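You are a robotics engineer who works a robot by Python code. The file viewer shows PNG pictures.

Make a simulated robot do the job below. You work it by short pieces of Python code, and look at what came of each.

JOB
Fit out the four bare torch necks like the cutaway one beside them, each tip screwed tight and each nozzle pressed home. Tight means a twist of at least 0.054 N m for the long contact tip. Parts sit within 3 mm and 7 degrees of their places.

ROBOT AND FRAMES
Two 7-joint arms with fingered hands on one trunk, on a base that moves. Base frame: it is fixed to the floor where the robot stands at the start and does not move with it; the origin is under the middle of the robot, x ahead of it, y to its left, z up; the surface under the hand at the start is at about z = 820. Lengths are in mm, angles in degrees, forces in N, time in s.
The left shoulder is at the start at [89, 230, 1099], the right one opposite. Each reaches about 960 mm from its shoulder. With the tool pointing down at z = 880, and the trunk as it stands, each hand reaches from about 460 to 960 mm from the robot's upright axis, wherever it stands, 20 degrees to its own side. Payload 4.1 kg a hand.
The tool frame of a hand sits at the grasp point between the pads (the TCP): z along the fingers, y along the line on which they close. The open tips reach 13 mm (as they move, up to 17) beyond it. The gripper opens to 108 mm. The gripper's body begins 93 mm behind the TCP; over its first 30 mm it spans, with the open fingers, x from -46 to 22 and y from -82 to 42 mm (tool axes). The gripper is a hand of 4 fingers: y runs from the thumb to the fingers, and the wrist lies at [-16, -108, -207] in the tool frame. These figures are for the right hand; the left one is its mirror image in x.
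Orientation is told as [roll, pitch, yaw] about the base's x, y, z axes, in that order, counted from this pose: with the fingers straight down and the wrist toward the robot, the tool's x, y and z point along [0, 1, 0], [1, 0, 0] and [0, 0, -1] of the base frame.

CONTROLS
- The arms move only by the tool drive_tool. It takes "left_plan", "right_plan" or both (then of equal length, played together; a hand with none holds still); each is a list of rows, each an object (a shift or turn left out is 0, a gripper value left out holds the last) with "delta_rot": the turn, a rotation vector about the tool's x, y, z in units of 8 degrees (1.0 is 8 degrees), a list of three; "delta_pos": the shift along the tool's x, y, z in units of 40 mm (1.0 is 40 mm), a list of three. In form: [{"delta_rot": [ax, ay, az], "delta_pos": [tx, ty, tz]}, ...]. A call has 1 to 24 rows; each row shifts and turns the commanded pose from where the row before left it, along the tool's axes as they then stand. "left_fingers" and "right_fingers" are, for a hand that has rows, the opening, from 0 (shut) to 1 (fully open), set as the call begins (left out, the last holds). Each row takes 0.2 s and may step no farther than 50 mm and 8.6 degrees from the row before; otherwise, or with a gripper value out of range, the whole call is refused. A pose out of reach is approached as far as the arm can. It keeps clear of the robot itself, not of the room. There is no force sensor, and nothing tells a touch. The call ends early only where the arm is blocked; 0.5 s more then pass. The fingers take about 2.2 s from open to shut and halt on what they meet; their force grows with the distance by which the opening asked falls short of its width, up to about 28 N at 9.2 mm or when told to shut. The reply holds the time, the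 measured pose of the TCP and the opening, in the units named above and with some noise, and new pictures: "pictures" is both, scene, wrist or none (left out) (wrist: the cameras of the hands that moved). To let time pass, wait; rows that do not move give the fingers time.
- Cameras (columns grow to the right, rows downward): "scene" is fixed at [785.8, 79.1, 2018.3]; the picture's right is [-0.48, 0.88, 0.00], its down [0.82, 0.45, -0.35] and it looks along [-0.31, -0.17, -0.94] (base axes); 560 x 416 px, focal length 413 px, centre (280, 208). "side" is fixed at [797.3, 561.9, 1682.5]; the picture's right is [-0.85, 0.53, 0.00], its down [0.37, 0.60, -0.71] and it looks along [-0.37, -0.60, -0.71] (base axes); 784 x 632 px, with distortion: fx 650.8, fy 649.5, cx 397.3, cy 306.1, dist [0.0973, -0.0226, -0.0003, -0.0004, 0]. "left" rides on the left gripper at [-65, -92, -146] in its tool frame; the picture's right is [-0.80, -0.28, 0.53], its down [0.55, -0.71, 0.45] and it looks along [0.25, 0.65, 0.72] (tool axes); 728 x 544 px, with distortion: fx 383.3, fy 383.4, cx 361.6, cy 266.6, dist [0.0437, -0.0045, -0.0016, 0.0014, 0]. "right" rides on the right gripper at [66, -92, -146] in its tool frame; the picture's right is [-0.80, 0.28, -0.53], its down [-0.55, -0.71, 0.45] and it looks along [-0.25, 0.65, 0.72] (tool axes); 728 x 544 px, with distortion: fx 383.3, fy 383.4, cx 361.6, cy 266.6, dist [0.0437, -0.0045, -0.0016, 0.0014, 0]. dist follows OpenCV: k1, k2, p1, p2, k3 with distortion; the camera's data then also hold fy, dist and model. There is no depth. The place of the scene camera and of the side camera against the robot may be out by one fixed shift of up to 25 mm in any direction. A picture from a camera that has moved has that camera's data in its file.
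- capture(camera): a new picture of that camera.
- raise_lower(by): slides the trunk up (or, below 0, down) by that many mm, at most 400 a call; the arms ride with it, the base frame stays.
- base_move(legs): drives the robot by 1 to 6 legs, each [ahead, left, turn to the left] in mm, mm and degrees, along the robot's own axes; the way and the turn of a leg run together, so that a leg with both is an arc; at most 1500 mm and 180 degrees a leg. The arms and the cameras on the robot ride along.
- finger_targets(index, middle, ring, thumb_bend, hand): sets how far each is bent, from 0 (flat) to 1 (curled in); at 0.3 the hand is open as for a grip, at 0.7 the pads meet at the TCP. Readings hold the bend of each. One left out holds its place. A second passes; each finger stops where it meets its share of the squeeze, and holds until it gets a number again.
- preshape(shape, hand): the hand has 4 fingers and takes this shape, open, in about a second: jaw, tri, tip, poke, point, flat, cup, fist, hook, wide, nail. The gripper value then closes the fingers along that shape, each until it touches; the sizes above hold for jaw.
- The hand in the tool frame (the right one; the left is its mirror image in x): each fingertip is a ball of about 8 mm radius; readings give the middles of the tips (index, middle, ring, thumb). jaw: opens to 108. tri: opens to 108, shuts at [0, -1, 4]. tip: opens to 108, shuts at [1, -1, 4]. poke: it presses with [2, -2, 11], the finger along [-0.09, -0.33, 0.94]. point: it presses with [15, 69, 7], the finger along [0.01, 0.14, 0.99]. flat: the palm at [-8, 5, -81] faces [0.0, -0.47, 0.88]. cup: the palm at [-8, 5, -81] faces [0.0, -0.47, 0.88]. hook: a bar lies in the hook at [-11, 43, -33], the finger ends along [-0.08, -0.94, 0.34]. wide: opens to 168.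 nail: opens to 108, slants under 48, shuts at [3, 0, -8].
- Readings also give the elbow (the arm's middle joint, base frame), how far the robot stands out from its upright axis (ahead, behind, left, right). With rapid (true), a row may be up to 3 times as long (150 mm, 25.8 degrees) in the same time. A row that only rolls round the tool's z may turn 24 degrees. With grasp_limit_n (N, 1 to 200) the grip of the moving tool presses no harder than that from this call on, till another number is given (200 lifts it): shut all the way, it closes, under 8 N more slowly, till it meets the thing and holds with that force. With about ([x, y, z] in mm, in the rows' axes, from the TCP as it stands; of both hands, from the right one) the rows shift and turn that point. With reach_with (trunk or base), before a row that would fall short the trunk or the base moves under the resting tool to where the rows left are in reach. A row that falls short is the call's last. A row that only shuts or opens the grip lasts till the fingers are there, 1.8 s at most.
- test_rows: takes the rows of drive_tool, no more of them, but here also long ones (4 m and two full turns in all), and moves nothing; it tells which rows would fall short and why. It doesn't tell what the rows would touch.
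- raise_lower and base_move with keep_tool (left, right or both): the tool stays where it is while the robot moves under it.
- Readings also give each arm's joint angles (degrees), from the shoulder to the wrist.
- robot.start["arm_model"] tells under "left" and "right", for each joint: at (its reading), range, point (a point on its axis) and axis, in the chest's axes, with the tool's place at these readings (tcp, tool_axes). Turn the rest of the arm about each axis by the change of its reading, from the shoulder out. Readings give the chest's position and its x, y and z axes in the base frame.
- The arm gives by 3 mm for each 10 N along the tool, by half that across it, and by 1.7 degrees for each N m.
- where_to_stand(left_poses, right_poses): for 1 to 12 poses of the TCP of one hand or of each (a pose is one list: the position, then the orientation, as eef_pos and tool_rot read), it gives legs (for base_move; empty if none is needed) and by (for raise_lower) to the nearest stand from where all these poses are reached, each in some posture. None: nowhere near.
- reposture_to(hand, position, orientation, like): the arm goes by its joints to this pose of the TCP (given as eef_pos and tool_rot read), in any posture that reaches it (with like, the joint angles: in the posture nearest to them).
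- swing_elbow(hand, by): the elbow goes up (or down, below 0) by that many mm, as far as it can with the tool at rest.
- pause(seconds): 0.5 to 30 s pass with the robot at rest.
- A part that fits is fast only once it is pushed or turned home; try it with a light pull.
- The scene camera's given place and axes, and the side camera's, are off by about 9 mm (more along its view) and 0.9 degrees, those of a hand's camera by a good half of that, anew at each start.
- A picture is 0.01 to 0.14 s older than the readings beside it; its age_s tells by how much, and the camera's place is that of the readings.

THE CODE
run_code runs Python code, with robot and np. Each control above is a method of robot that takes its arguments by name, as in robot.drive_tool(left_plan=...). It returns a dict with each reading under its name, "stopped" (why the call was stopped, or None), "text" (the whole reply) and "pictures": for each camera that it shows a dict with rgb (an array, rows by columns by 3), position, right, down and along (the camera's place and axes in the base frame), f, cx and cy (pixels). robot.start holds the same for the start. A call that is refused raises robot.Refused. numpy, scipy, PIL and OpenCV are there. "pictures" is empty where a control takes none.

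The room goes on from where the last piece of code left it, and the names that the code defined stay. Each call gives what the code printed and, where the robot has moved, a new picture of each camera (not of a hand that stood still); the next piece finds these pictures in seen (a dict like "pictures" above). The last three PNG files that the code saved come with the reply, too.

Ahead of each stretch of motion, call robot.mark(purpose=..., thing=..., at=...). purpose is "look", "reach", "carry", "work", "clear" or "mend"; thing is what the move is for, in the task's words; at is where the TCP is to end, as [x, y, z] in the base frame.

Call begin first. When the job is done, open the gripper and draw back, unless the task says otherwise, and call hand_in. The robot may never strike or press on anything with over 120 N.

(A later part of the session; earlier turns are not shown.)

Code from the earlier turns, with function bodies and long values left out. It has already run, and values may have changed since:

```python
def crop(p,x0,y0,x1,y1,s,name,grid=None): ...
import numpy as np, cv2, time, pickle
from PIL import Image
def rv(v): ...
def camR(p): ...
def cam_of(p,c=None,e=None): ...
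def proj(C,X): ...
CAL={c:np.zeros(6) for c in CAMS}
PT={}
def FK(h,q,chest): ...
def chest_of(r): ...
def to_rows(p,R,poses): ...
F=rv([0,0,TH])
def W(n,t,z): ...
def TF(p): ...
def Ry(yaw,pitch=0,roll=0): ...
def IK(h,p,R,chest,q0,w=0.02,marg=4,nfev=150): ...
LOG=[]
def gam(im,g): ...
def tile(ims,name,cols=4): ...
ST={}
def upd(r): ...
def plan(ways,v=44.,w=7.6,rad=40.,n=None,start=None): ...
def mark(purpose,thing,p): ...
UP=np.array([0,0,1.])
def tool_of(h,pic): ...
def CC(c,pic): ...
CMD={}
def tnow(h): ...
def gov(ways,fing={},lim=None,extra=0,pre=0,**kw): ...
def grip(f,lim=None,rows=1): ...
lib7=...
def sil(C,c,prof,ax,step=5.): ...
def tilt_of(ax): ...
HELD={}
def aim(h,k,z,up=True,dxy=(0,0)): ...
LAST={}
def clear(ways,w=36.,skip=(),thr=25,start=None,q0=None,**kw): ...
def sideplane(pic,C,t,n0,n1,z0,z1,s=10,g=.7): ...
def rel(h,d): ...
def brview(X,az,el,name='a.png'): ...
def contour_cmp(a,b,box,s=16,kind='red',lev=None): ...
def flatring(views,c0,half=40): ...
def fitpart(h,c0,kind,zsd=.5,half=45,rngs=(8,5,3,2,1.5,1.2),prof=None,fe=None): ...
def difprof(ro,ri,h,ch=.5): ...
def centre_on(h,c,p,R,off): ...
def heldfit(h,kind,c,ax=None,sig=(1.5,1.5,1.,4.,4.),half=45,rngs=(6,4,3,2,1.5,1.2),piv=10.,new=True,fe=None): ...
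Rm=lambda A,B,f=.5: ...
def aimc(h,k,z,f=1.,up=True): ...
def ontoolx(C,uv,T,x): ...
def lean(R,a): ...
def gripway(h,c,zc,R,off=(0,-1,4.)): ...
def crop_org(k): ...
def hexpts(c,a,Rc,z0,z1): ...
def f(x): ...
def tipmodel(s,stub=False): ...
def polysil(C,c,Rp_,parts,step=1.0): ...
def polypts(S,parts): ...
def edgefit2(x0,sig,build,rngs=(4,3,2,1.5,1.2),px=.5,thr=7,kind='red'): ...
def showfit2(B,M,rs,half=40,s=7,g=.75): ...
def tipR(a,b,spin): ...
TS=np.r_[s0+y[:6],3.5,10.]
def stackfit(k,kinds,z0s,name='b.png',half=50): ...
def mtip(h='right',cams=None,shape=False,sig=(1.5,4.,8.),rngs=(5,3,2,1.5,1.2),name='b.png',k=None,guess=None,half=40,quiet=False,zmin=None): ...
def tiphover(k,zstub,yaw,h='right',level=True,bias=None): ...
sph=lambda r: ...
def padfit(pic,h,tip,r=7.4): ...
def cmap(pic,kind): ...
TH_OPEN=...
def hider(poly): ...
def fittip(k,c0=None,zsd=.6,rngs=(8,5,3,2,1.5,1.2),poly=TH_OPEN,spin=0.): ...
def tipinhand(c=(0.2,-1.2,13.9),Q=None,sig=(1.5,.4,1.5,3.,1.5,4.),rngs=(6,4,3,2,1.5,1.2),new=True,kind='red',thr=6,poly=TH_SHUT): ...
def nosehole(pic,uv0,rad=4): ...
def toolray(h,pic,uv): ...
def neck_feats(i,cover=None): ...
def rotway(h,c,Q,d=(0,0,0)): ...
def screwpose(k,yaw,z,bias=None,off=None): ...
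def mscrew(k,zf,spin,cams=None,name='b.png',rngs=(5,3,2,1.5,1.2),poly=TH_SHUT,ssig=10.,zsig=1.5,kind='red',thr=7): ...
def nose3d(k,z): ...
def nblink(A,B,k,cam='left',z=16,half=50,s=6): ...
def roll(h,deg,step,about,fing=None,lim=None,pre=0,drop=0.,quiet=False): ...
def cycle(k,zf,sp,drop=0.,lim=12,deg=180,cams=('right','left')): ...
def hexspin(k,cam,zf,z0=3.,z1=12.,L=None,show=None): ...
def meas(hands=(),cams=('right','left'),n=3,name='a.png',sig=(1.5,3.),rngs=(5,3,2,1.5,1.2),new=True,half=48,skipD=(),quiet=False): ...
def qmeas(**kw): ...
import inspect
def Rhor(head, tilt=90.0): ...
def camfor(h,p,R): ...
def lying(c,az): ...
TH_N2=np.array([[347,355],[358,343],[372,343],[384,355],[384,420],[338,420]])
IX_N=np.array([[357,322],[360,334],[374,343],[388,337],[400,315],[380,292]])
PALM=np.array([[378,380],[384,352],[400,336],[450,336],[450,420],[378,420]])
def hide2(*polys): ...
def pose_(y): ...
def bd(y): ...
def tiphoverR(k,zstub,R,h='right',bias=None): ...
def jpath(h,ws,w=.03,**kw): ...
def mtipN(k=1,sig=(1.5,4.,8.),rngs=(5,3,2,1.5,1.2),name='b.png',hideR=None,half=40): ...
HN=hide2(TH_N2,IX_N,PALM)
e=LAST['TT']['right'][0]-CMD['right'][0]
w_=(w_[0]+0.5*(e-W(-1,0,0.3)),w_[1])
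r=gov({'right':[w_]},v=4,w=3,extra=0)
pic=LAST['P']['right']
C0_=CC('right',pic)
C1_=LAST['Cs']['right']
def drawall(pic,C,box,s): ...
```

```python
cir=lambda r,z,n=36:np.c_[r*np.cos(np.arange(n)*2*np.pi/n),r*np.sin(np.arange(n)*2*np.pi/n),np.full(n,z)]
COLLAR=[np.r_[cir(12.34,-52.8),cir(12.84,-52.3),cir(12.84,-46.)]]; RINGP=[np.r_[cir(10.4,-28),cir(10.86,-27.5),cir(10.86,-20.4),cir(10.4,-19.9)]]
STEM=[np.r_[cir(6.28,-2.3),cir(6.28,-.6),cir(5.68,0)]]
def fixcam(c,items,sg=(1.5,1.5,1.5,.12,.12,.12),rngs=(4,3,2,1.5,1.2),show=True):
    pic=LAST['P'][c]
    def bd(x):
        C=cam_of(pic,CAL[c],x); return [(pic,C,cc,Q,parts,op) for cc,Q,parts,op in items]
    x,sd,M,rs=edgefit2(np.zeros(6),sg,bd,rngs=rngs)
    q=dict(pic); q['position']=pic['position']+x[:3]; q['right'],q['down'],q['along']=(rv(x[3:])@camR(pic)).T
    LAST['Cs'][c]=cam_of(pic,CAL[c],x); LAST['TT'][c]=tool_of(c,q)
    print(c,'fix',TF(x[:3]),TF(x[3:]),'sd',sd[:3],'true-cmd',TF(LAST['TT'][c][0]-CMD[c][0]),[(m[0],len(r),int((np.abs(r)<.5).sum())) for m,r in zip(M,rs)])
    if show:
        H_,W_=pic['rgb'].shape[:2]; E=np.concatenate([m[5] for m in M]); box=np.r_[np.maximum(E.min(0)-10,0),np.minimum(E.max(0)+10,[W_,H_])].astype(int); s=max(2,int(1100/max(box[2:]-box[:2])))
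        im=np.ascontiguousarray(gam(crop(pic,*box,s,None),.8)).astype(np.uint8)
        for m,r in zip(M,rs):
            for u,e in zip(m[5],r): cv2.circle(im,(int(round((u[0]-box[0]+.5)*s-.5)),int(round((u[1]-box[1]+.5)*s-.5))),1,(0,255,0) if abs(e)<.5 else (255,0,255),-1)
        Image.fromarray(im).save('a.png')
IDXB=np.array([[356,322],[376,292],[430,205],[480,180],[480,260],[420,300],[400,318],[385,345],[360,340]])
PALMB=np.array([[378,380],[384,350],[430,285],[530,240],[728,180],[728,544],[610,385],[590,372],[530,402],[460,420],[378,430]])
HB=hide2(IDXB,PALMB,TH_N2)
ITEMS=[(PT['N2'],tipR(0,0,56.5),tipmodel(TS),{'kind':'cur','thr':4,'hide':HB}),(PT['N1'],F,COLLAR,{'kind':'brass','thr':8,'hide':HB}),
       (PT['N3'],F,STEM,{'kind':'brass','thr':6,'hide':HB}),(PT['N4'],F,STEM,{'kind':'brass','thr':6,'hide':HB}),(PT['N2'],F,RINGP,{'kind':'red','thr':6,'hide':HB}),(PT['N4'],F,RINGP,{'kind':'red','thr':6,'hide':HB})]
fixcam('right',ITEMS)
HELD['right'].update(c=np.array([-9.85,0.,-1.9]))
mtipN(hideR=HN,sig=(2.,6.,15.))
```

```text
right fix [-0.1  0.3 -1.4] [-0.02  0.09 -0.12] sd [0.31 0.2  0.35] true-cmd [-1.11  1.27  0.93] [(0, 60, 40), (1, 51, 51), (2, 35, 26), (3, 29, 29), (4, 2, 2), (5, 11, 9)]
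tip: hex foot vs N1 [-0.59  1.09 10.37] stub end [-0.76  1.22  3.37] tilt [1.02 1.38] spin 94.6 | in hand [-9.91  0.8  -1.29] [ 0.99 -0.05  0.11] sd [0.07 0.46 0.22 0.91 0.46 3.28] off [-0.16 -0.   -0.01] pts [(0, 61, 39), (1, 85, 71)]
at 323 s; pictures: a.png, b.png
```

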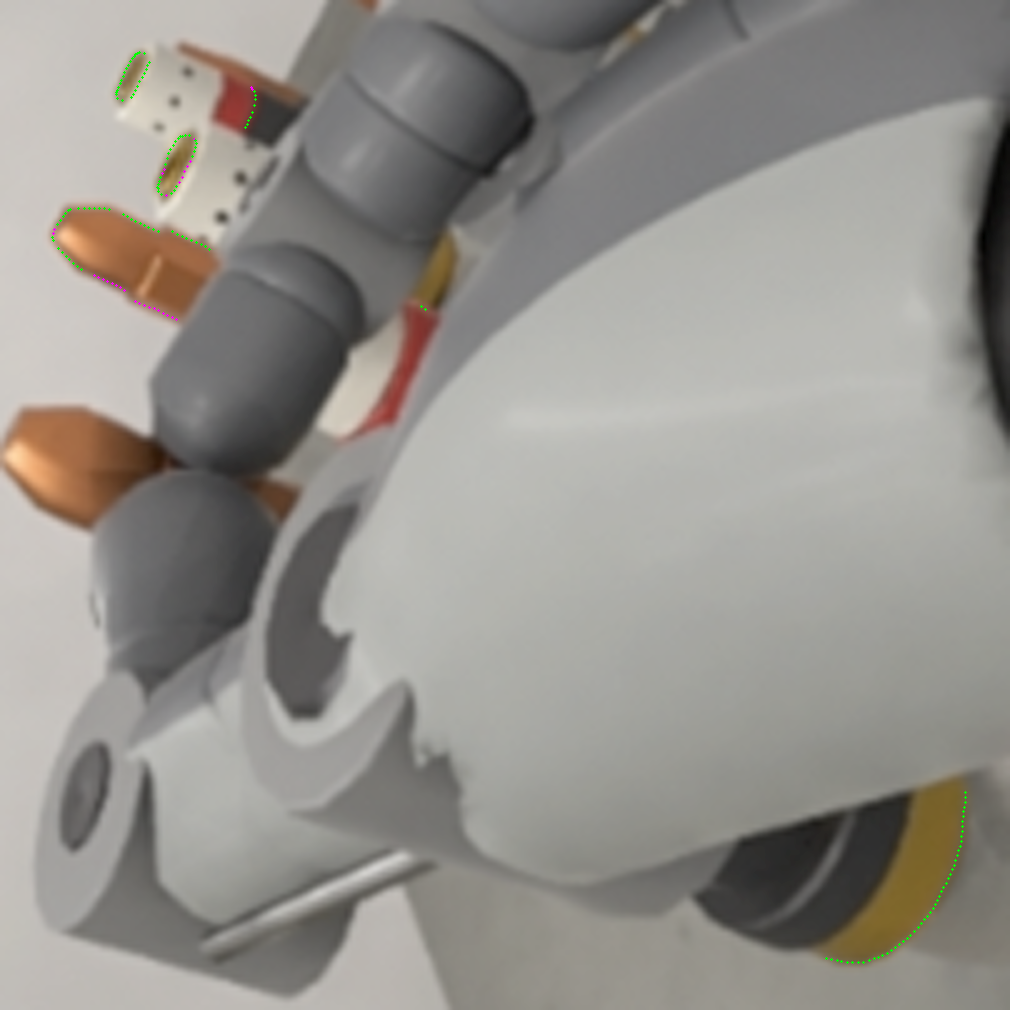

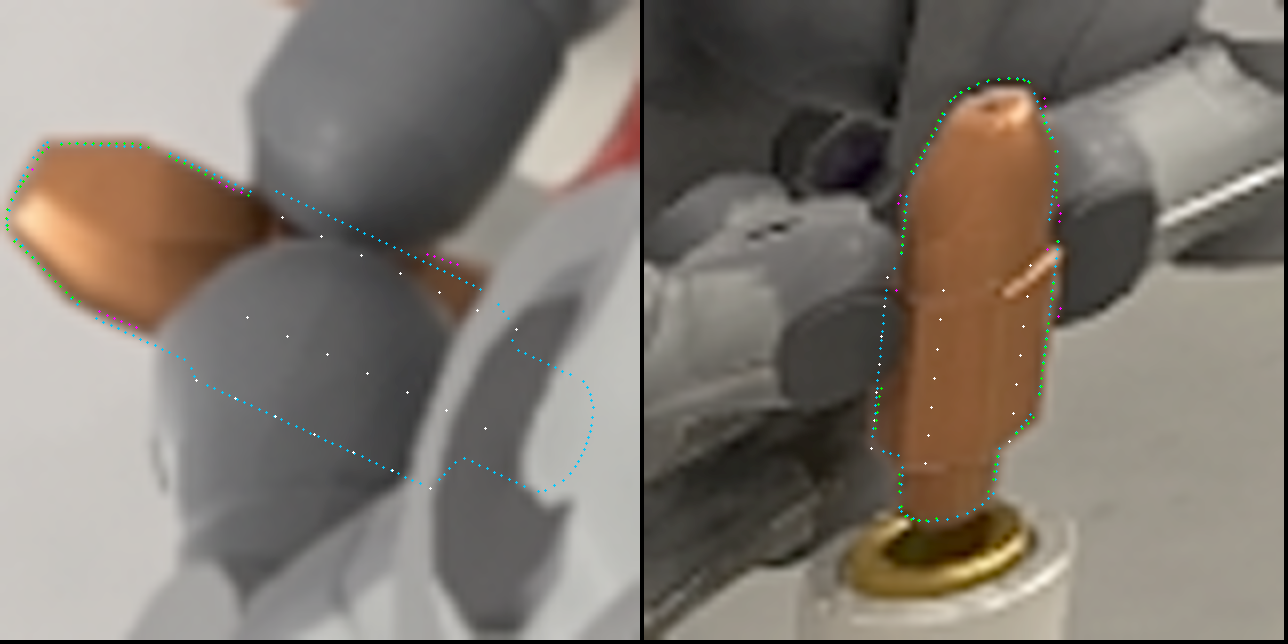

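```python
r=gov({'right':[rel('right',(0.6,-0.9,-2.6))]},v=2,w=3,extra=0)
def measN(k=1):
    meas([],quiet=True); fixcam('right',ITEMS,show=False); mtipN(k,hideR=HN,sig=(1.5,4.,10.))
measN()
```

```text
right at [ 556.01 -317.16  987.85] [97.78  3.2  47.93] err [-1.03 -0.52  0.13] w 1.4 t 323.8
right fix [-0.61  0.44 -0.14] [-0.02  0.12 -0.17] sd [0.33 0.22 0.37] true-cmd [-1.23  0.06  0.04] [(0, 71, 46), (1, 44, 44), (2, 35, 29), (3, 28, 27), (4, 5, 5), (5, 11, 8)]
tip: hex foot vs N1 [-0.61  1.23  5.99] stub end [-0.45  1.66 -0.99] tilt [ 3.56 -1.34] spin 99.9 | in hand [-10.97   2.17   0.45] [ 0.99 -0.12  0.11] sd [0.06 0.44 0.22 0.91 0.44 1.96] off [-0.18  0.02  0.03] pts [(0, 56, 48), (1, 103, 69)]
at 324 s; pictures: scene, right, side, b.png
```

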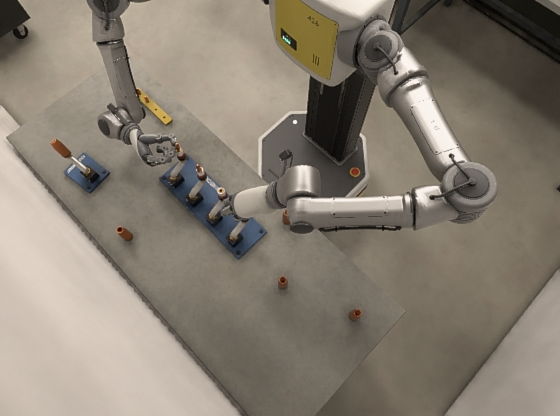

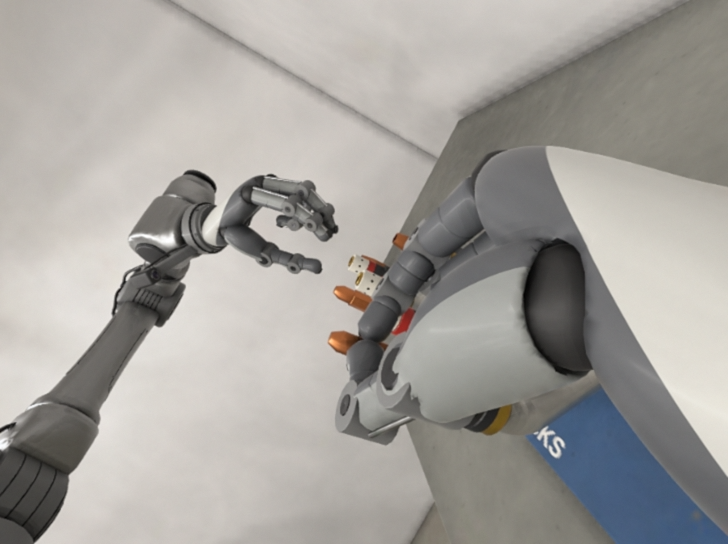

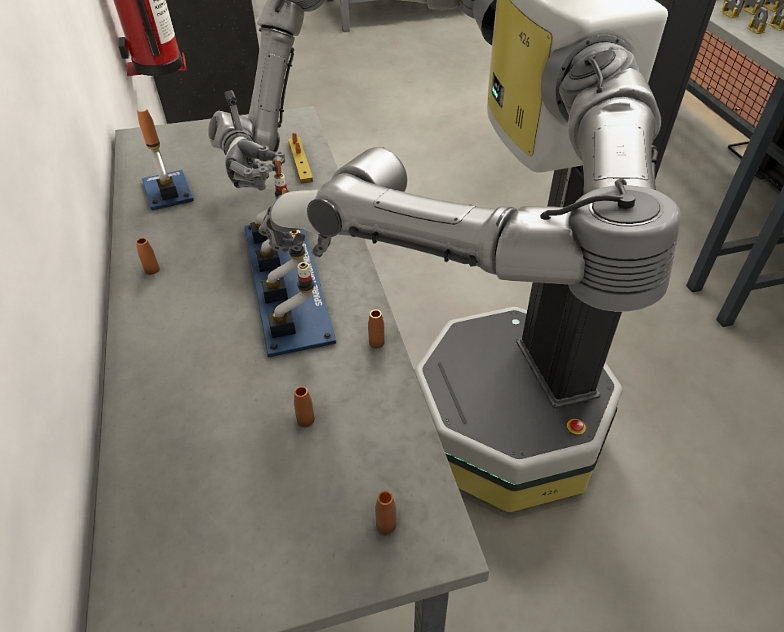

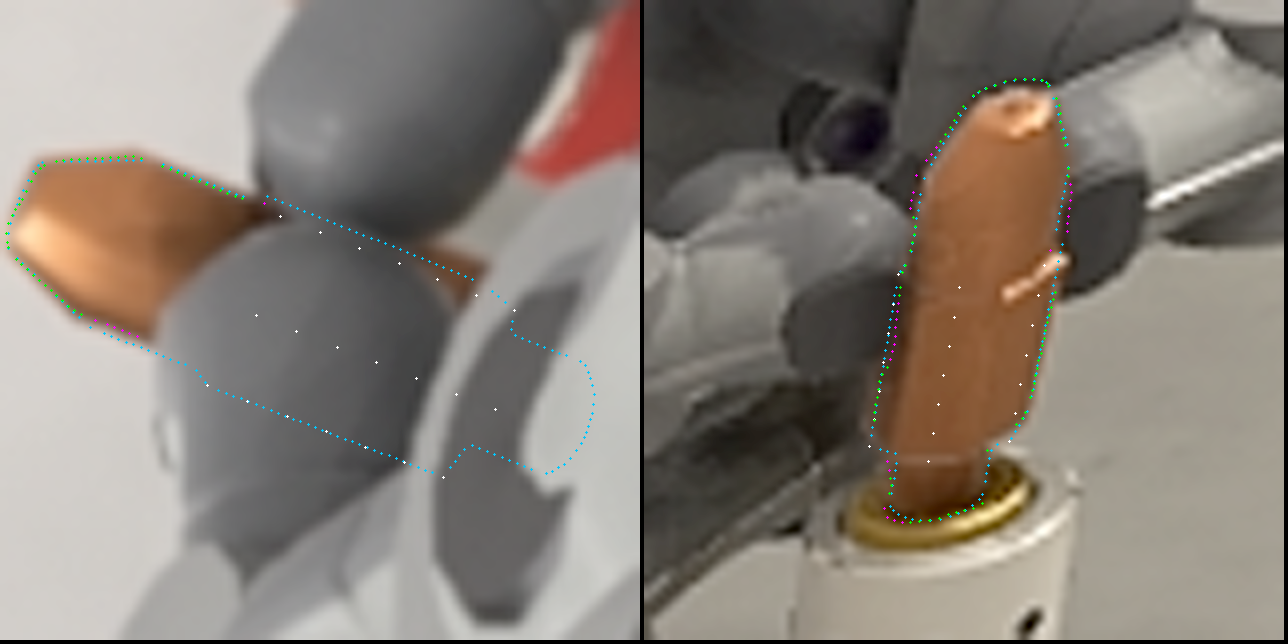

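```python
def mtipIn(k=1,hideR=None,z0=5.2,spin0=None,name='b.png',half=40,cams=('right','left')):
    P,Cs,TT=LAST['P'],LAST['Cs'],LAST['TT']; p,R=TT['right']; N_=PT['N%d'%k]; spin0=HELD['right']['spin'] if spin0 is None else spin0
    def pose_(y):
        Q=tipR(y[3],y[4],spin0+y[5]); return N_+W(y[0],y[1],z0-TS[7]+y[2])+Q[:,2]*TS[7],Q
    def bd(y):
        c,Q=pose_(y)
        return [(P[c_],Cs[c_],c+(y[6:9] if c_=='right' else 0),Q,tipmodel(TS,True),dict(kind='cur',thr=4,zmin=-3,**({'hide':hideR} if c_=='right' and hideR else {}))) for c_ in cams]
    y,sd,M,rs=edgefit2(np.zeros(9),[.45,.45,1.5,4,4,12,.5,.5,.5],bd,rngs=(5,3,2,1.5,1.2)); c,Q=pose_(y)
    print('stub end',y[:2],'foot z %.2f'%(z0+y[2]),'tilt',y[3:5],'spin %.1f'%(spin0+y[5]),'sd',sd[:6],'off',y[6:],'in hand',R.T@(c+y[6:9]-p),R.T@Q[:,2],[(m[0],len(r),int((np.abs(r)<.5).sum())) for m,r in zip(M,rs)])
    if name: tile(showfit2(bd(y),M,rs,half=half,s=int(320/half)),name,3)
    return y
y=mtipIn(1,HN)
```

```text
stub end [-0.11 -0.07] foot z 6.03 tilt [ 0.05 -1.89] spin 100.5 sd [0.19 0.41 0.34 1.43 0.59 2.33] off [-0.27  0.03 -0.05] in hand [-10.92   1.18  -0.45] [ 0.98 -0.08  0.16] [(0, 58, 47), (1, 81, 59)]
at 324 s; pictures: b.png
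```

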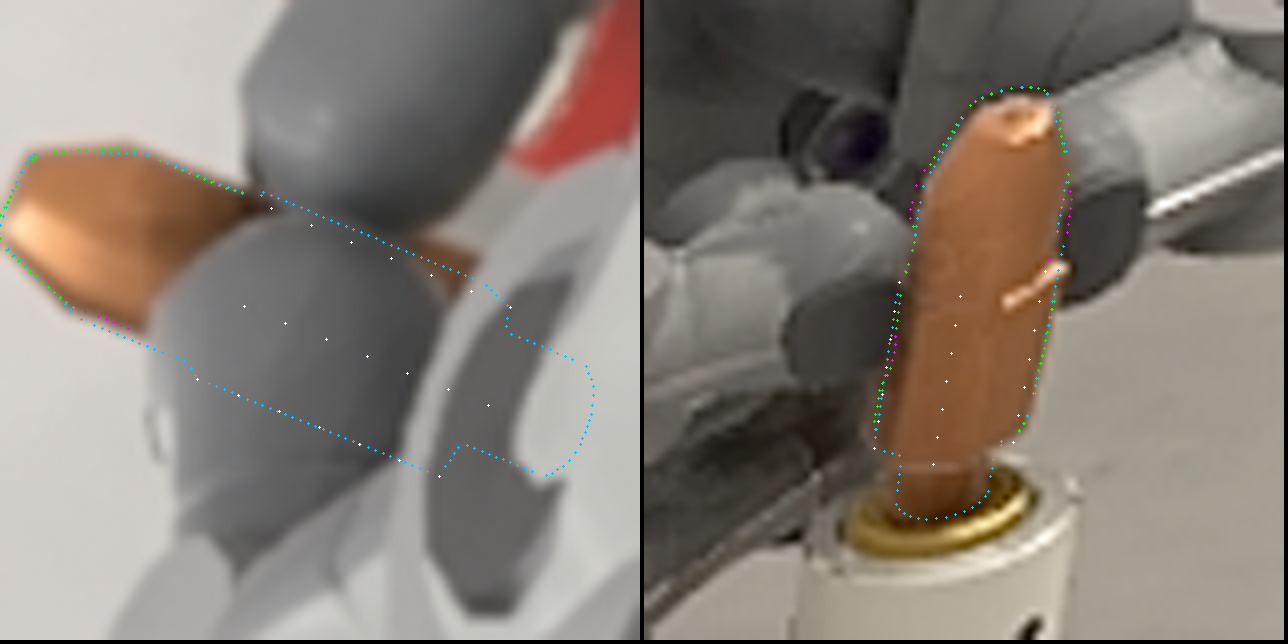

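```python
Lprev=dict(LAST)
r=gov({'right':[rel('right',(0.6,0.2,-1.6))]},v=2,w=3,extra=0)
meas([],quiet=True); fixcam('right',ITEMS,show=False); y=mtipIn(1,HN,z0=5.)
tile([crop(L['P']['left'],590,30,690,130,6,None) for L in (Lprev,LAST)],'a.png',2)
```

```text
right at [ 557.04 -317.03  987.57] [97.79  3.22 47.92] err [-0.61 -0.6   1.45] w 2.1 t 324.5
right fix [-1.12 -0.13 -0.76] [-0.01  0.09 -0.14] sd [0.3  0.21 0.35] true-cmd [-1.39 -0.61  0.74] [(0, 75, 45), (1, 42, 42), (2, 37, 33), (3, 29, 29), (4, 7, 7), (5, 11, 8)]
stub end [-0.6  -0.22] foot z 5.46 tilt [1.34 2.17] spin 103.6 sd [0.18 0.39 0.3  1.4  0.6  1.52] off [-0.43  0.02 -0.12] in hand [-10.74   0.86   0.08] [ 0.99 -0.05  0.09] [(0, 56, 43), (1, 84, 70)]
at 324 s; pictures: scene, side, b.png, a.png
```

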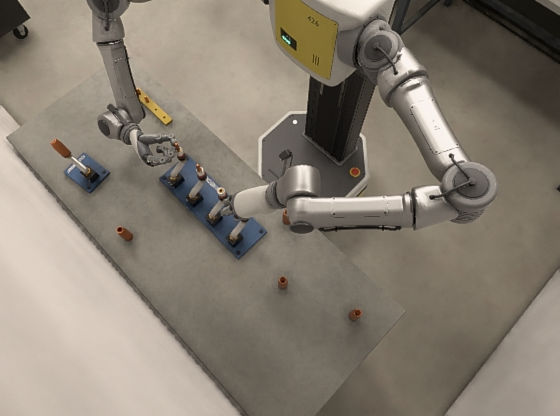

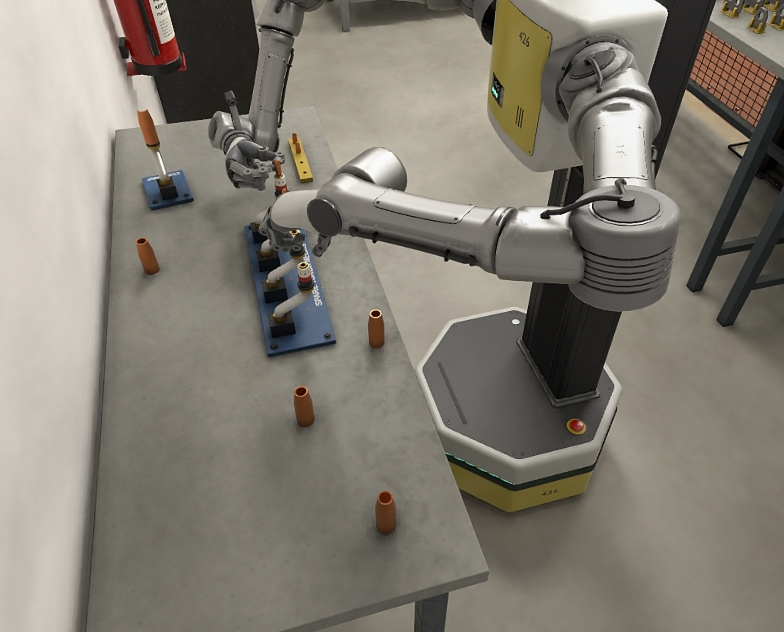

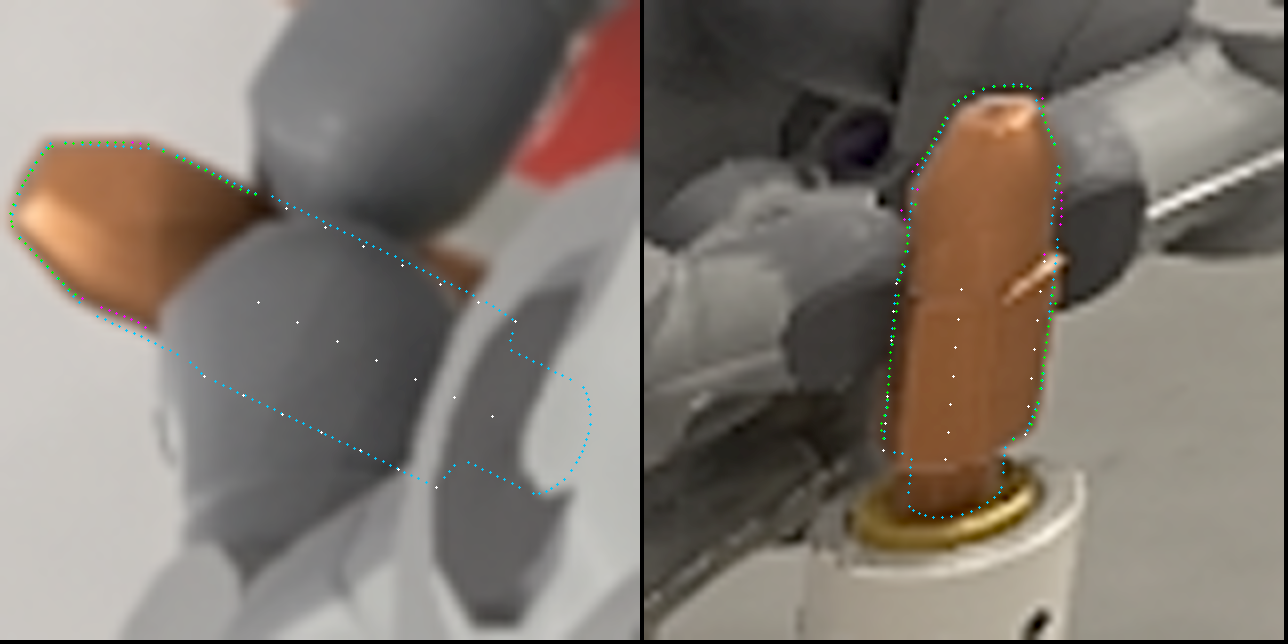

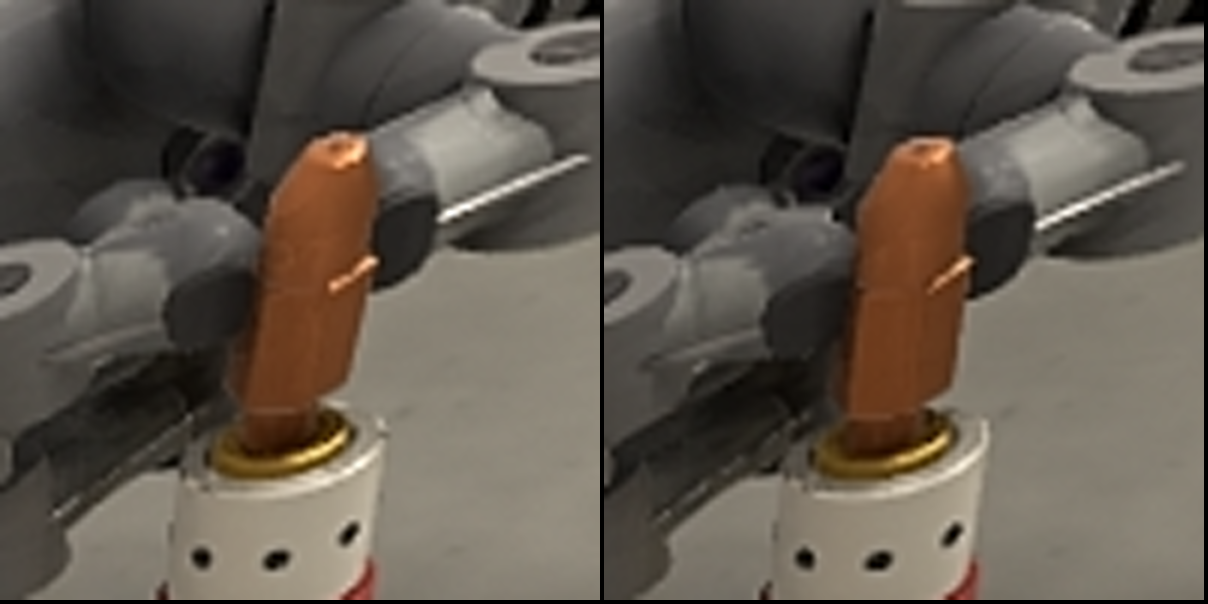

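```python
Lprev=dict(LAST)
r=grip({'right':0.16})
meas([],quiet=True); fixcam('right',ITEMS,show=False); y=mtipIn(1,hide2(PALM),z0=5.)
tile([crop(L['P']['left'],590,30,690,130,6,None) for L in (Lprev,LAST)],'a.png',2)
```

```text
right w 16.6 tips [[1.5, 16.6, -5.8], [-9.2, -5.0, -51.7], [-26.8, -6.6, -61.2], [0.7, -17.4, -9.0]] circum (array([ 9.04, -0.59]), np.float64(18.769363490963297)) err [-0.85  0.74  1.64] t 326.0 None
right fix [-1.59 -0.48 -0.9 ] [-0.04  0.12 -0.13] sd [0.33 0.24 0.37] true-cmd [-2.16  0.35  0.72] [(0, 71, 48), (1, 30, 29), (2, 35, 28), (3, 29, 29), (4, 6, 6), (5, 11, 8)]
stub end [ 0.06 -0.01] foot z 5.31 tilt [ 0.69 -0.59] spin 98.2 sd [0.16 0.41 0.33 1.48 0.58 1.26] off [ 0.31  0.02 -0.06] in hand [-10.53   1.72  -1.55] [ 0.99 -0.07  0.14] [(0, 95, 69), (1, 81, 63)]
at 326 s; pictures: scene, right, side, b.png, a.png
```

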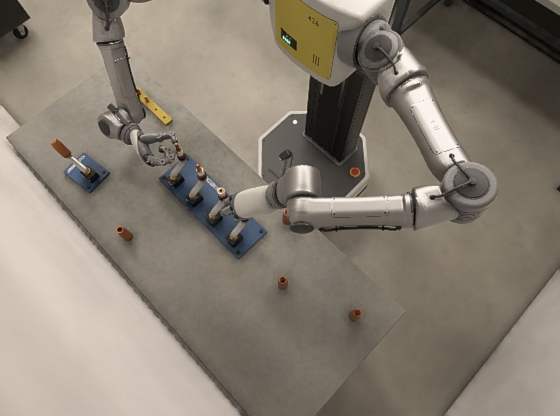

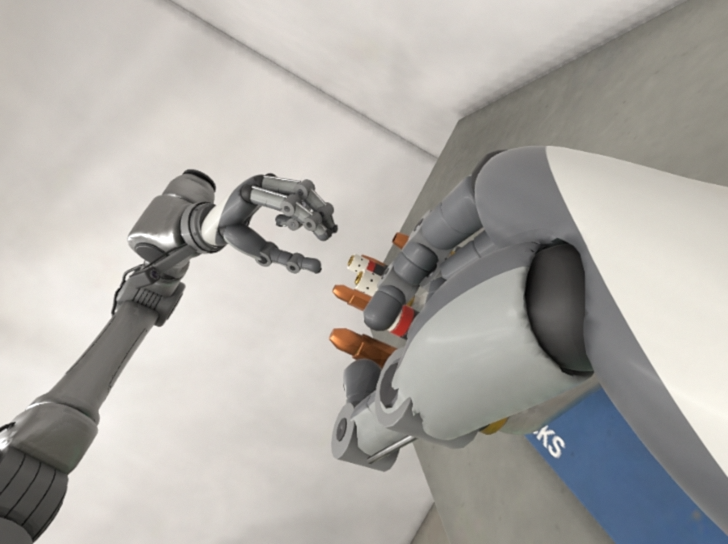

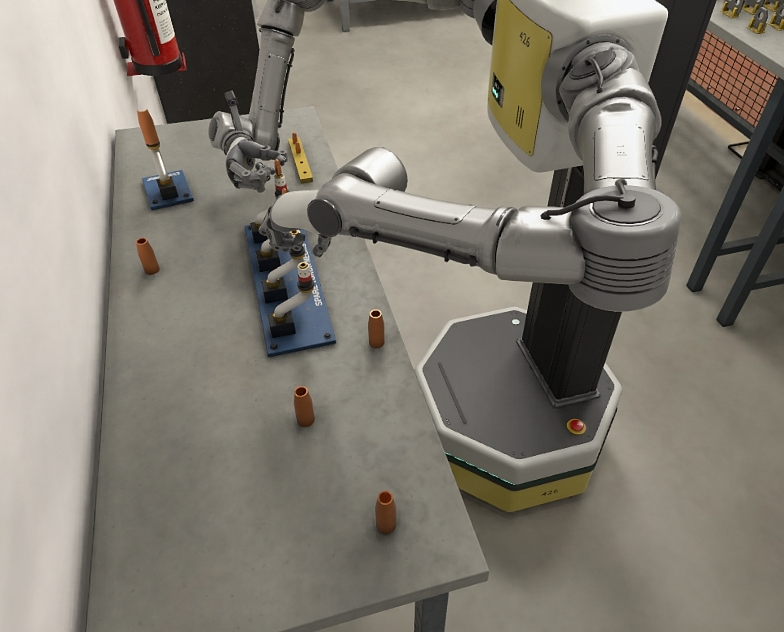

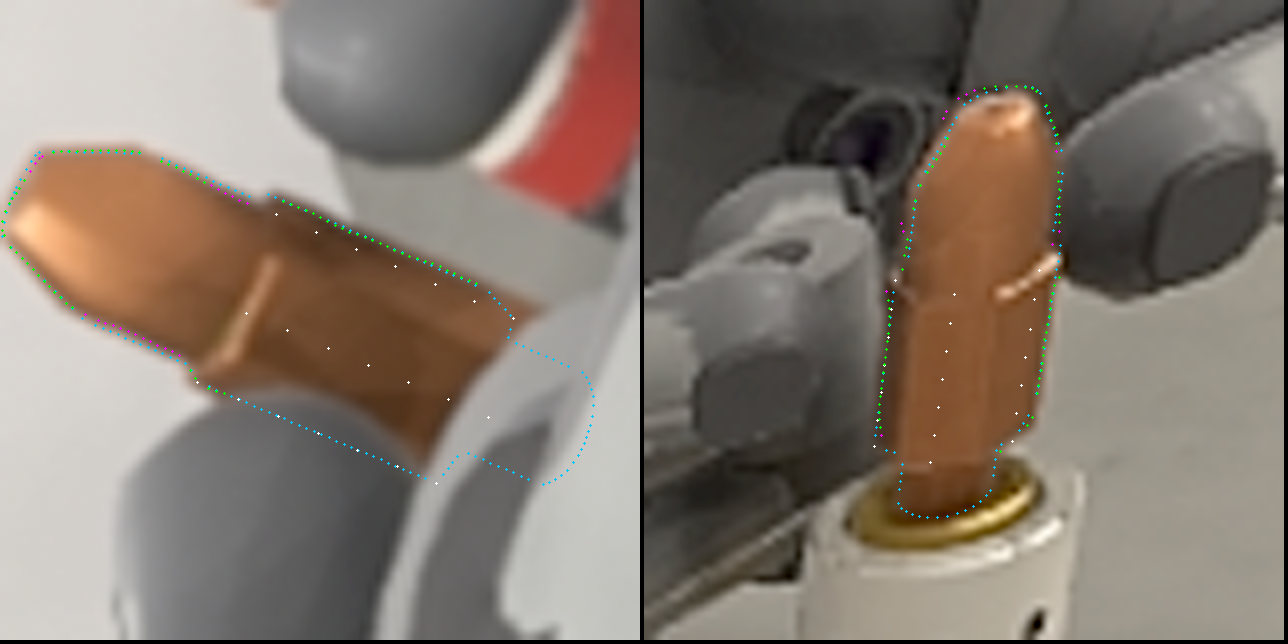

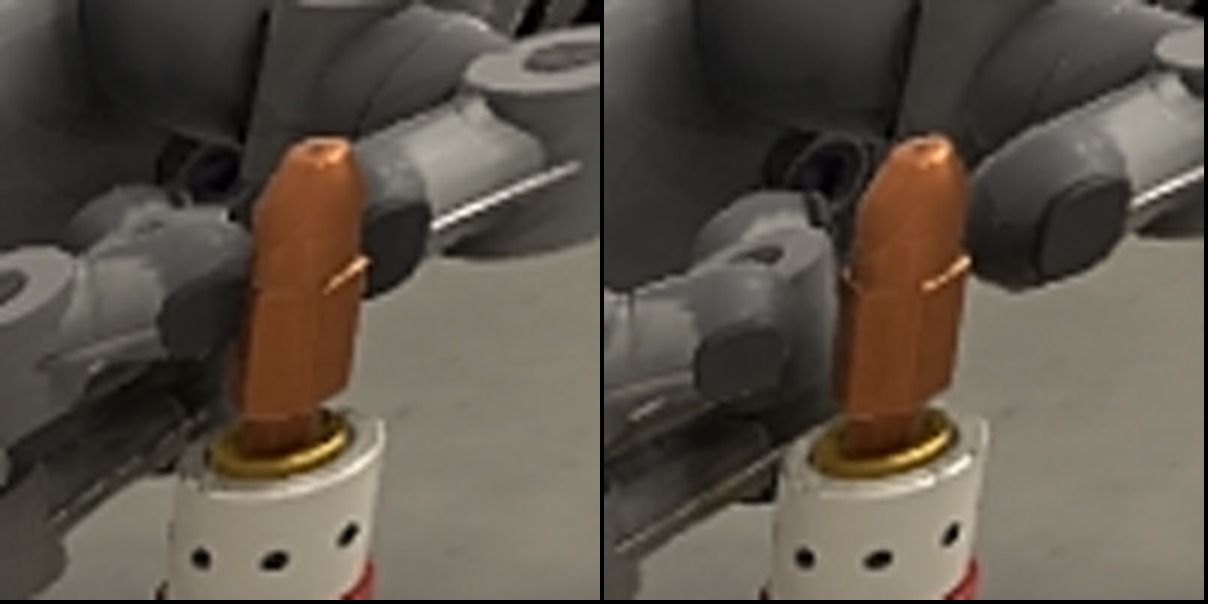

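```python
print(hexspin(1,'left',5.3),hexspin(1,'right',5.3))
for g in LOG:
    if g.get('time_s') in (238.7,243.0,290.4,294.8): print(g['right_tool_rot'],g['right_joint angles'],g["right joints allow a turn about the tool's z of"],g['chest position'])
print(ST['r']['right_joint angles'],ST['r']['chest position'])
q=np.array([g['right_joint angles'] for g in LOG if g.get('time_s')==290.4][0],float); ch=chest_of(ST['r'])
for k in (1,3,4):
    qq=q.copy()
    for yaw in (168,190,210,168,120,80,40,0,-20,-40,-60):
        qq,e=IK('right',*screwpose(k,yaw,988),ch,qq,w=.03,marg=1); print(k,yaw,qq.round(),round(e,1))
```

```text
(np.float64(9.251395593416788), np.float64(0.3088385793897841)) (np.float64(15.061996297115599), np.float64(-0.261650630405971))
[-0.3, -0.1, 151.3] [86.8, 28.5, -70.1, 83.0, 126.9, -95.3, -93.7] [230.0, -100.0] [-63.8, -236.4, 1201.5]
[0.2, 0.0, -28.7] [87.8, 34.7, -85.4, 125.9, 53.5, -98.0, 122.6] [50.0, -280.0] [-63.8, -236.2, 1202.1]
[-0.4, -0.5, 151.1] [89.0, 29.0, -72.9, 82.4, 129.6, -93.6, -95.2] [80.0, -100.0] [-63.8, -235.9, 1193.6]
[0.3, 0.4, -28.7] [93.7, 35.6, -91.0, 126.0, 56.5, -92.3, 125.8] [50.0, -90.0] [-63.9, -236.6, 1196.1]
[78.6, 48.9, -124.2, 86.4, 41.8, 71.5, 124.6] [-63.1, -236.6, 1199.0]
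1 168 [ 86.  40. -74.  90. 129. -96. -99.] 0.0
1 190 [  87.   36.  -74.   89.  126. -106. -115.] 0.0
1 210 [  88.   33.  -75.   91.  121. -113. -129.] 0.0
1 168 [  86.   40.  -74.   90.  130.  -95. -100.] 0.0
1 120 [ 86.  53. -78. 104. 127. -63. -61.] 0.0
1 80 [ 81.  62. -79. 122.  93. -43.  -4.] 0.1
1 40 [ 69.  59. -71. 133.  52. -63.  56.] 0.0
1 0 [ 71.  49. -73. 134.  44. -95.  98.] 0.0
1 -20 [  72.   42.  -72.  132.   48. -110.  116.] 0.0
1 -40 [  81.   40.  -79.  128.   62. -114.  141.] 0.0
1 -60 [  89.   37.  -84.  122.   77. -114.  161.] 0.0
3 168 [ 92.  16. -73.  68. 128. -95. -96.] 0.0
3 190 [  94.    9.  -73.   61.  125. -107. -114.] 0.0
3 210 [  96.    6.  -76.   60.  121. -114. -132.] 0.0
3 168 [ 94.  16. -75.  67. 131. -93. -97.] 0.0
3 120 [ 96.  31. -85.  91. 130. -54. -55.] 0.0
3 80 [ 88.  37. -82. 111.  81. -44.  16.] 0.1
3 40 [ 82.  33. -79. 118.  49. -69.  70.] 0.0
3 0 [ 83.  23. -79. 116.  48. -98. 108.] 0.0
3 -20 [  84.   17.  -76.  111.   53. -111.  124.] 0.0
3 -40 [  90.   14.  -80.  104.   67. -114.  144.] 0.0
3 -60 [  96.   11.  -83.   96.   82. -114.  162.] 0.0
4 168 [  96.   -2.  -69.   43.  125. -100. -101.] 0.1
4 190 [ 102.  -14.  -71.   22.  120. -114. -128.] 2.9
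4 210 [ 107.  -16.  -91.   23.  132. -114. -149.] 9.1
4 168 [ 106.   -4.  -94.   37.  150.  -95. -111.] 0.1
4 120 [ 113.   14. -105.   71.  163.  -49.  -73.] 0.1
4 80 [ 127.   14. -120.   91.  163.  -12.  -32.] 0.0
4 40 [ 150.   -9. -139.  100.  163.    8.   29.] 0.1
4 0 [ 160.  -22. -143.   99.  139.   -8.  101.] 0.3
4 -20 [ 157.  -22. -139.   90.  146.  -28.  109.] 0.0
4 -40 [ 152.  -22. -137.   80.  150.  -48.  119.] 0.0
4 -60 [ 144.  -22. -136.   67.  152.  -67.  132.] 0.0
at 326 s; pictures: none, as the robot has not moved
```

```python
q0=np.array(ST['r']['right_joint angles'],float); q1,e=IK('right',*screwpose(1,162,1025),ch,[86,40,-74,90,129,-96,-95],w=.03); print(q1.round(),e)
p0=CMD['right'][0]; top=screwpose(1,162,1024)
def swing(fr):
    ws=[]
    for f in fr:
        q=q0+f*(q1-q0); P_,R_,_=FK('right',q,ch); ws.append((P_,R_))
    return ws
for P_,R_ in swing(np.linspace(0,1,9)): print(TF(P_).round(),TF(R_[:,2]),TF(R_[:,1]))
ws=[(W(562,-328,1012),Rhor(137,82)),(W(560,-326,1030),Rhor(140,45)),(W(558,-320,1030),Rhor(165,8)),(W(557,-316,1028),Ry(125)),top]
print(jpath('right',ws,w=.03).round()[::2])
pl=plan({'right':ws},start=CMD); print(len(pl['right_plan']))
```

```text
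[ 88.  42. -71.  91. 132. -95. -93.] 0.001362412688384048
[ 553. -313.  988.] [-0.73  0.67  0.13] [ 0.67  0.74 -0.06]
[ 635. -271.  969.] [-0.48  0.84 -0.25] [0.82 0.53 0.21]
[ 708. -258.  949.] [-0.18  0.8  -0.58] [0.8  0.45 0.38]
[ 751. -266.  929.] [ 0.02  0.57 -0.82] [0.74 0.55 0.4 ]
[ 755. -282.  914.] [ 0.07  0.27 -0.96] [0.62 0.74 0.26]
[ 724. -295.  914.] [ 0.05  0.01 -1.  ] [0.38 0.93 0.03]
[ 673. -303.  933.] [ 0.05 -0.15 -0.99] [-0.06  0.99 -0.15]
[ 614. -308.  972.] [ 0.06 -0.14 -0.99] [-0.58  0.8  -0.15]
[ 557. -315. 1025.] [-0.  0. -1.] [-0.95  0.31 -0.  ]
[[  80.   50. -125.   86.   40.   71.  124.    0.]
 [  87.   55. -126.   91.   35.   62.  119.    0.]
 [  95.   58. -128.   96.   28.   52.  117.    0.]
 [ 103.   60. -131.  101.   21.   41.  116.    0.]
 [ 108.   59. -133.  102.   14.   36.  113.    0.]
 [ 112.   58. -134.  104.    7.   32.  109.    0.]
 [ 117.   57. -136.  106.   -0.   27.  104.    0.]
 [ 115.   55. -133.  103.   -4.   35.   96.    0.]
 [ 113.   53. -130.   97.   -7.   44.   86.    0.]
 [ 112.   51. -128.   93.  -10.   53.   76.    0.]
 [ 110.   47. -126.   88.  -13.   63.   66.    0.]
 [ 110.   43. -125.   82.  -16.   73.   56.    0.]
 [ 109.   40. -124.   78.  -19.   80.   47.    0.]]
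26
at 326 s; pictures: none, as the robot has not moved
```

```python
def longrows(h,ws): return to_rows(*CMD[h],ws)
stroke=[screwpose(1,162,990)]+[screwpose(1,a,990) for a in (120,75,30,-18)]
def cand(hd,y1):
    return [(W(560,-326,1010),Rhor(130,84)),(W(558,-324,1028),Rhor(hd,55)),(W(556,-320,1028),Rhor(hd+8,25)),(W(556,-317,1027),Ry(y1)),(W(556,-316,1026),Ry(115)),top]
for hd,y1 in ((135,75),(125,70),(118,65),(110,60)):
    ws=cand(hd,y1); J=jpath('right',ws,w=.03)
    t=robot.test_rows(right_plan=longrows('right',ws+stroke))
    print(hd,y1,len(J),J[-1].round(),'max step',np.abs(np.diff(J[:,:7],axis=0)).max(0).round(),t['text'][:230].replace('\n',' | '))
```

```text
135 75 28 [ 111.   38. -127.   77.  -18.   81.   44.    0.] max step [4. 5. 2. 6. 4. 8. 5.] every row is in reach | right fingertips at the last pose, as now bent (base frame): [[460.0, -468.0, 998.0], [435.0, -465.0, 1043.0], [424.0, -479.0, 1051.0], [431.0, -450.0, 1000.0]]
125 70 29 [ 113.   37. -131.   78.  -14.   80.   42.    0.] max step [5. 5. 3. 6. 3. 8. 5.] every row is in reach | right fingertips at the last pose, as now bent (base frame): [[460.0, -468.0, 998.0], [436.0, -465.0, 1043.0], [424.0, -479.0, 1051.0], [431.0, -450.0, 1000.0]]
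118 65 30 [ 116.   35. -137.   79.   -9.   78.   38.    0.] max step [ 6.  5.  5.  6.  3. 10.  5.] every row is in reach | right fingertips at the last pose, as now bent (base frame): [[460.0, -468.0, 998.0], [436.0, -465.0, 1043.0], [424.0, -479.0, 1051.0], [431.0, -450.0, 1000.0]]
110 60 31 [ 119.   33. -142.   80.   -5.   78.   34.    0.] max step [ 8.  5. 13.  7. 18. 15. 11.] every row is in reach | right fingertips at the last pose, as now bent (base frame): [[460.0, -468.0, 998.0], [436.0, -465.0, 1043.0], [424.0, -479.0, 1051.0], [431.0, -450.0, 1000.0]]
at 326 s; pictures: scene, side
```

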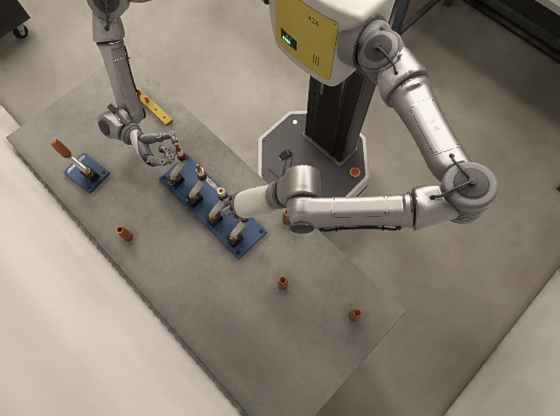

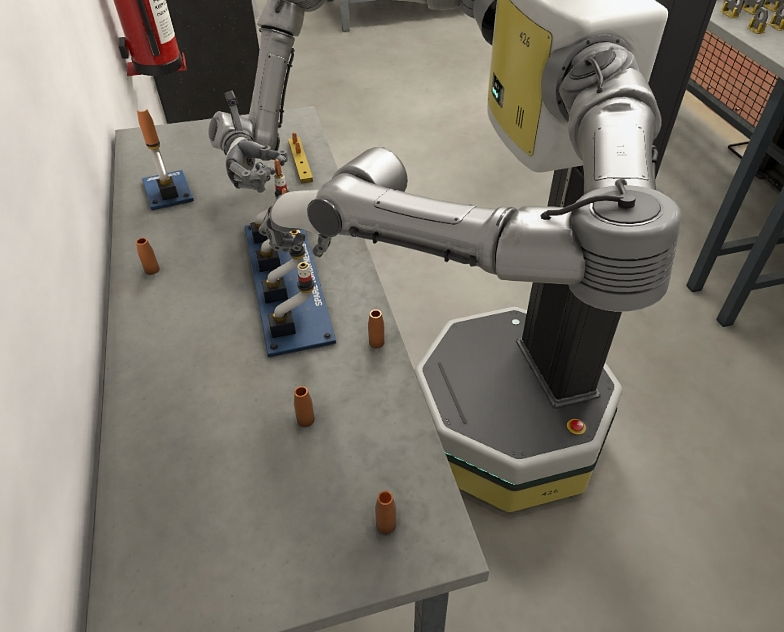

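```python
top=screwpose(1,42,1022); low=screwpose(1,42,997)
ws=[(W(560,-324,1008),Rhor(133,84)),(W(558,-322,1026),Rhor(126,52)),(W(557,-317,1026),Rhor(128,15)),top,low]
J=jpath('right',ws,w=.03); print(J.round())
t=robot.test_rows(right_plan=longrows('right',ws+[screwpose(1,a,990) for a in (42,-18,40,100,162)])); print(t['text'][:200])
clear({'right':ws},w=30,thr=15)
```

```text
[[  80.   50. -124.   87.   41.   70.  123.    0.]
 [  83.   54. -124.   92.   40.   63.  119.    0.]
 [  86.   57. -124.   96.   39.   56.  117.    0.]
 [  89.   60. -125.  100.   37.   49.  115.    0.]
 [  92.   62. -125.  104.   36.   41.  114.    0.]
 [  95.   65. -125.  108.   34.   34.  113.    0.]
 [  98.   66. -126.  112.   32.   26.  112.    0.]
 [ 102.   66. -128.  114.   30.   20.  112.    0.]
 [ 107.   66. -130.  116.   27.   14.  112.    0.]
 [ 111.   64. -133.  119.   25.    9.  112.    0.]
 [ 115.   63. -136.  121.   24.    3.  112.    0.]
 [ 120.   60. -138.  123.   22.   -3.  112.    0.]
 [ 123.   58. -140.  125.   21.   -8.  111.    0.]
 [ 125.   55. -142.  126.   20.  -13.  110.    0.]
 [ 124.   53. -142.  127.   18.  -17.  110.    0.]
 [ 122.   53. -141.  126.   17.  -18.  110.    0.]]
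every row is in reach
right fingertips at the last pose, as now bent (base frame): [[428.0, -451.0, 998.0], [453.0, -454.0, 1043.0], [465.0, -441.0, 1051.0], [457.0, -469.0, 1000.0]]
16 rows; end q {'right': [122.0, 53.0, -140.0, 127.0, 17.0, -19.0, 110.0]} near: {}
at 326 s; pictures: scene, side
```

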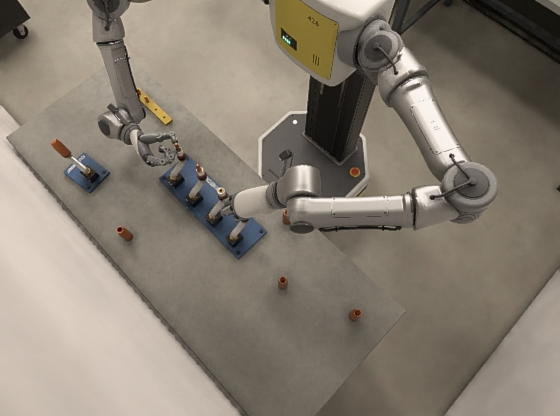

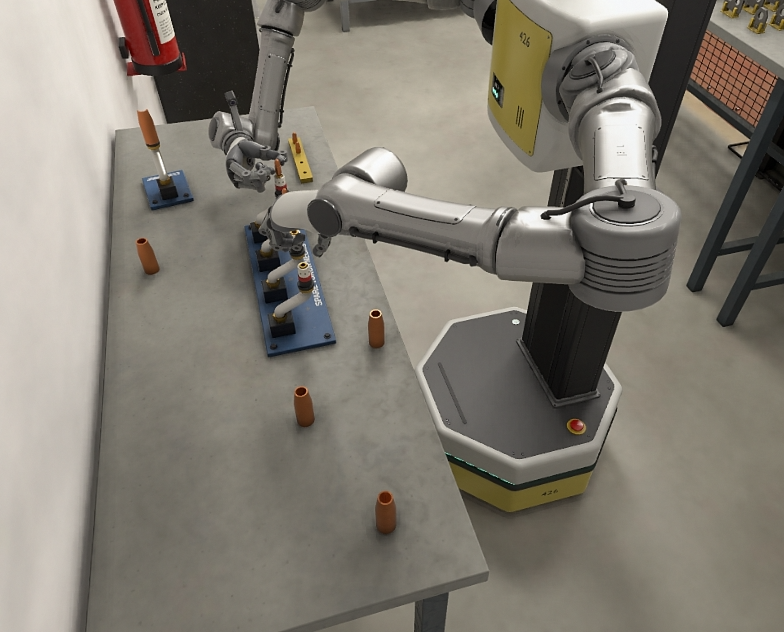

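```python
mark('reach','contact tip',screwpose(1,42,989)[0])
upd(robot.preshape(shape='tip',hand='right'))
r=gov({'right':ws[:-1]+[screwpose(1,42,1008)]},fing={'right':0.24},v=30)
print(r['right_joint angles'],r['right_fingertips'])
p_,R_=tnow('right'); ee_=TF(p_-CMD['right'][0]); print(ee_)
if np.linalg.norm(ee_[:2]-[-2,0])<4:
    r=gov({'right':[screwpose(1,42,989)]},v=6)
HELD['right']=dict(kind='T',spin=12.)
meas([]); zf,sp=mscrew(1,5.3,12.,poly=TH_OPEN)
```

```text
right at [ 557.83 -314.1  1009.07] [ 0.2  -0.17 41.54] err [-1.14  0.8   1.07] w 28.0 t 330.6
[123.1, 53.6, -139.8, 127.8, 20.4, -18.9, 107.7] [[1.0, 19.6, 3.3], [-9.0, -4.2, -51.5], [-27.1, -8.0, -60.0], [-0.7, -22.3, 3.5]]
[-1.14  0.8   1.07]
right at [ 556.84 -314.55  991.69] [ 0.2  -0.08 41.63] err [-2.12  0.34  2.69] w 28.0 t 331.9
right cam fix [ 0.02 -0.38 -1.25] [0.06 0.02 0.07] sd [0.29 0.2  0.28] true-cmd [-2.16  0.26  1.42] pts 288
left cam fix [ 1.49 -0.99 -1.96] [-0.16 -0.01 -0.07] sd [0.31 0.14 0.23] true-cmd [ 1.26 -1.19 -2.33] pts 280
N1 tip: foot z 5.05 xy [-0.13 -0.05] tilt [-0.26  0.71] spin 8.3 flat-yaw -3.4 | foot in tool [-0.02 -1.21 14.51] sd z 0.09 spin 0.8 [(0, 86, 85), (1, 87, 75)]
at 332 s; pictures: scene, right, side, b.png
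```

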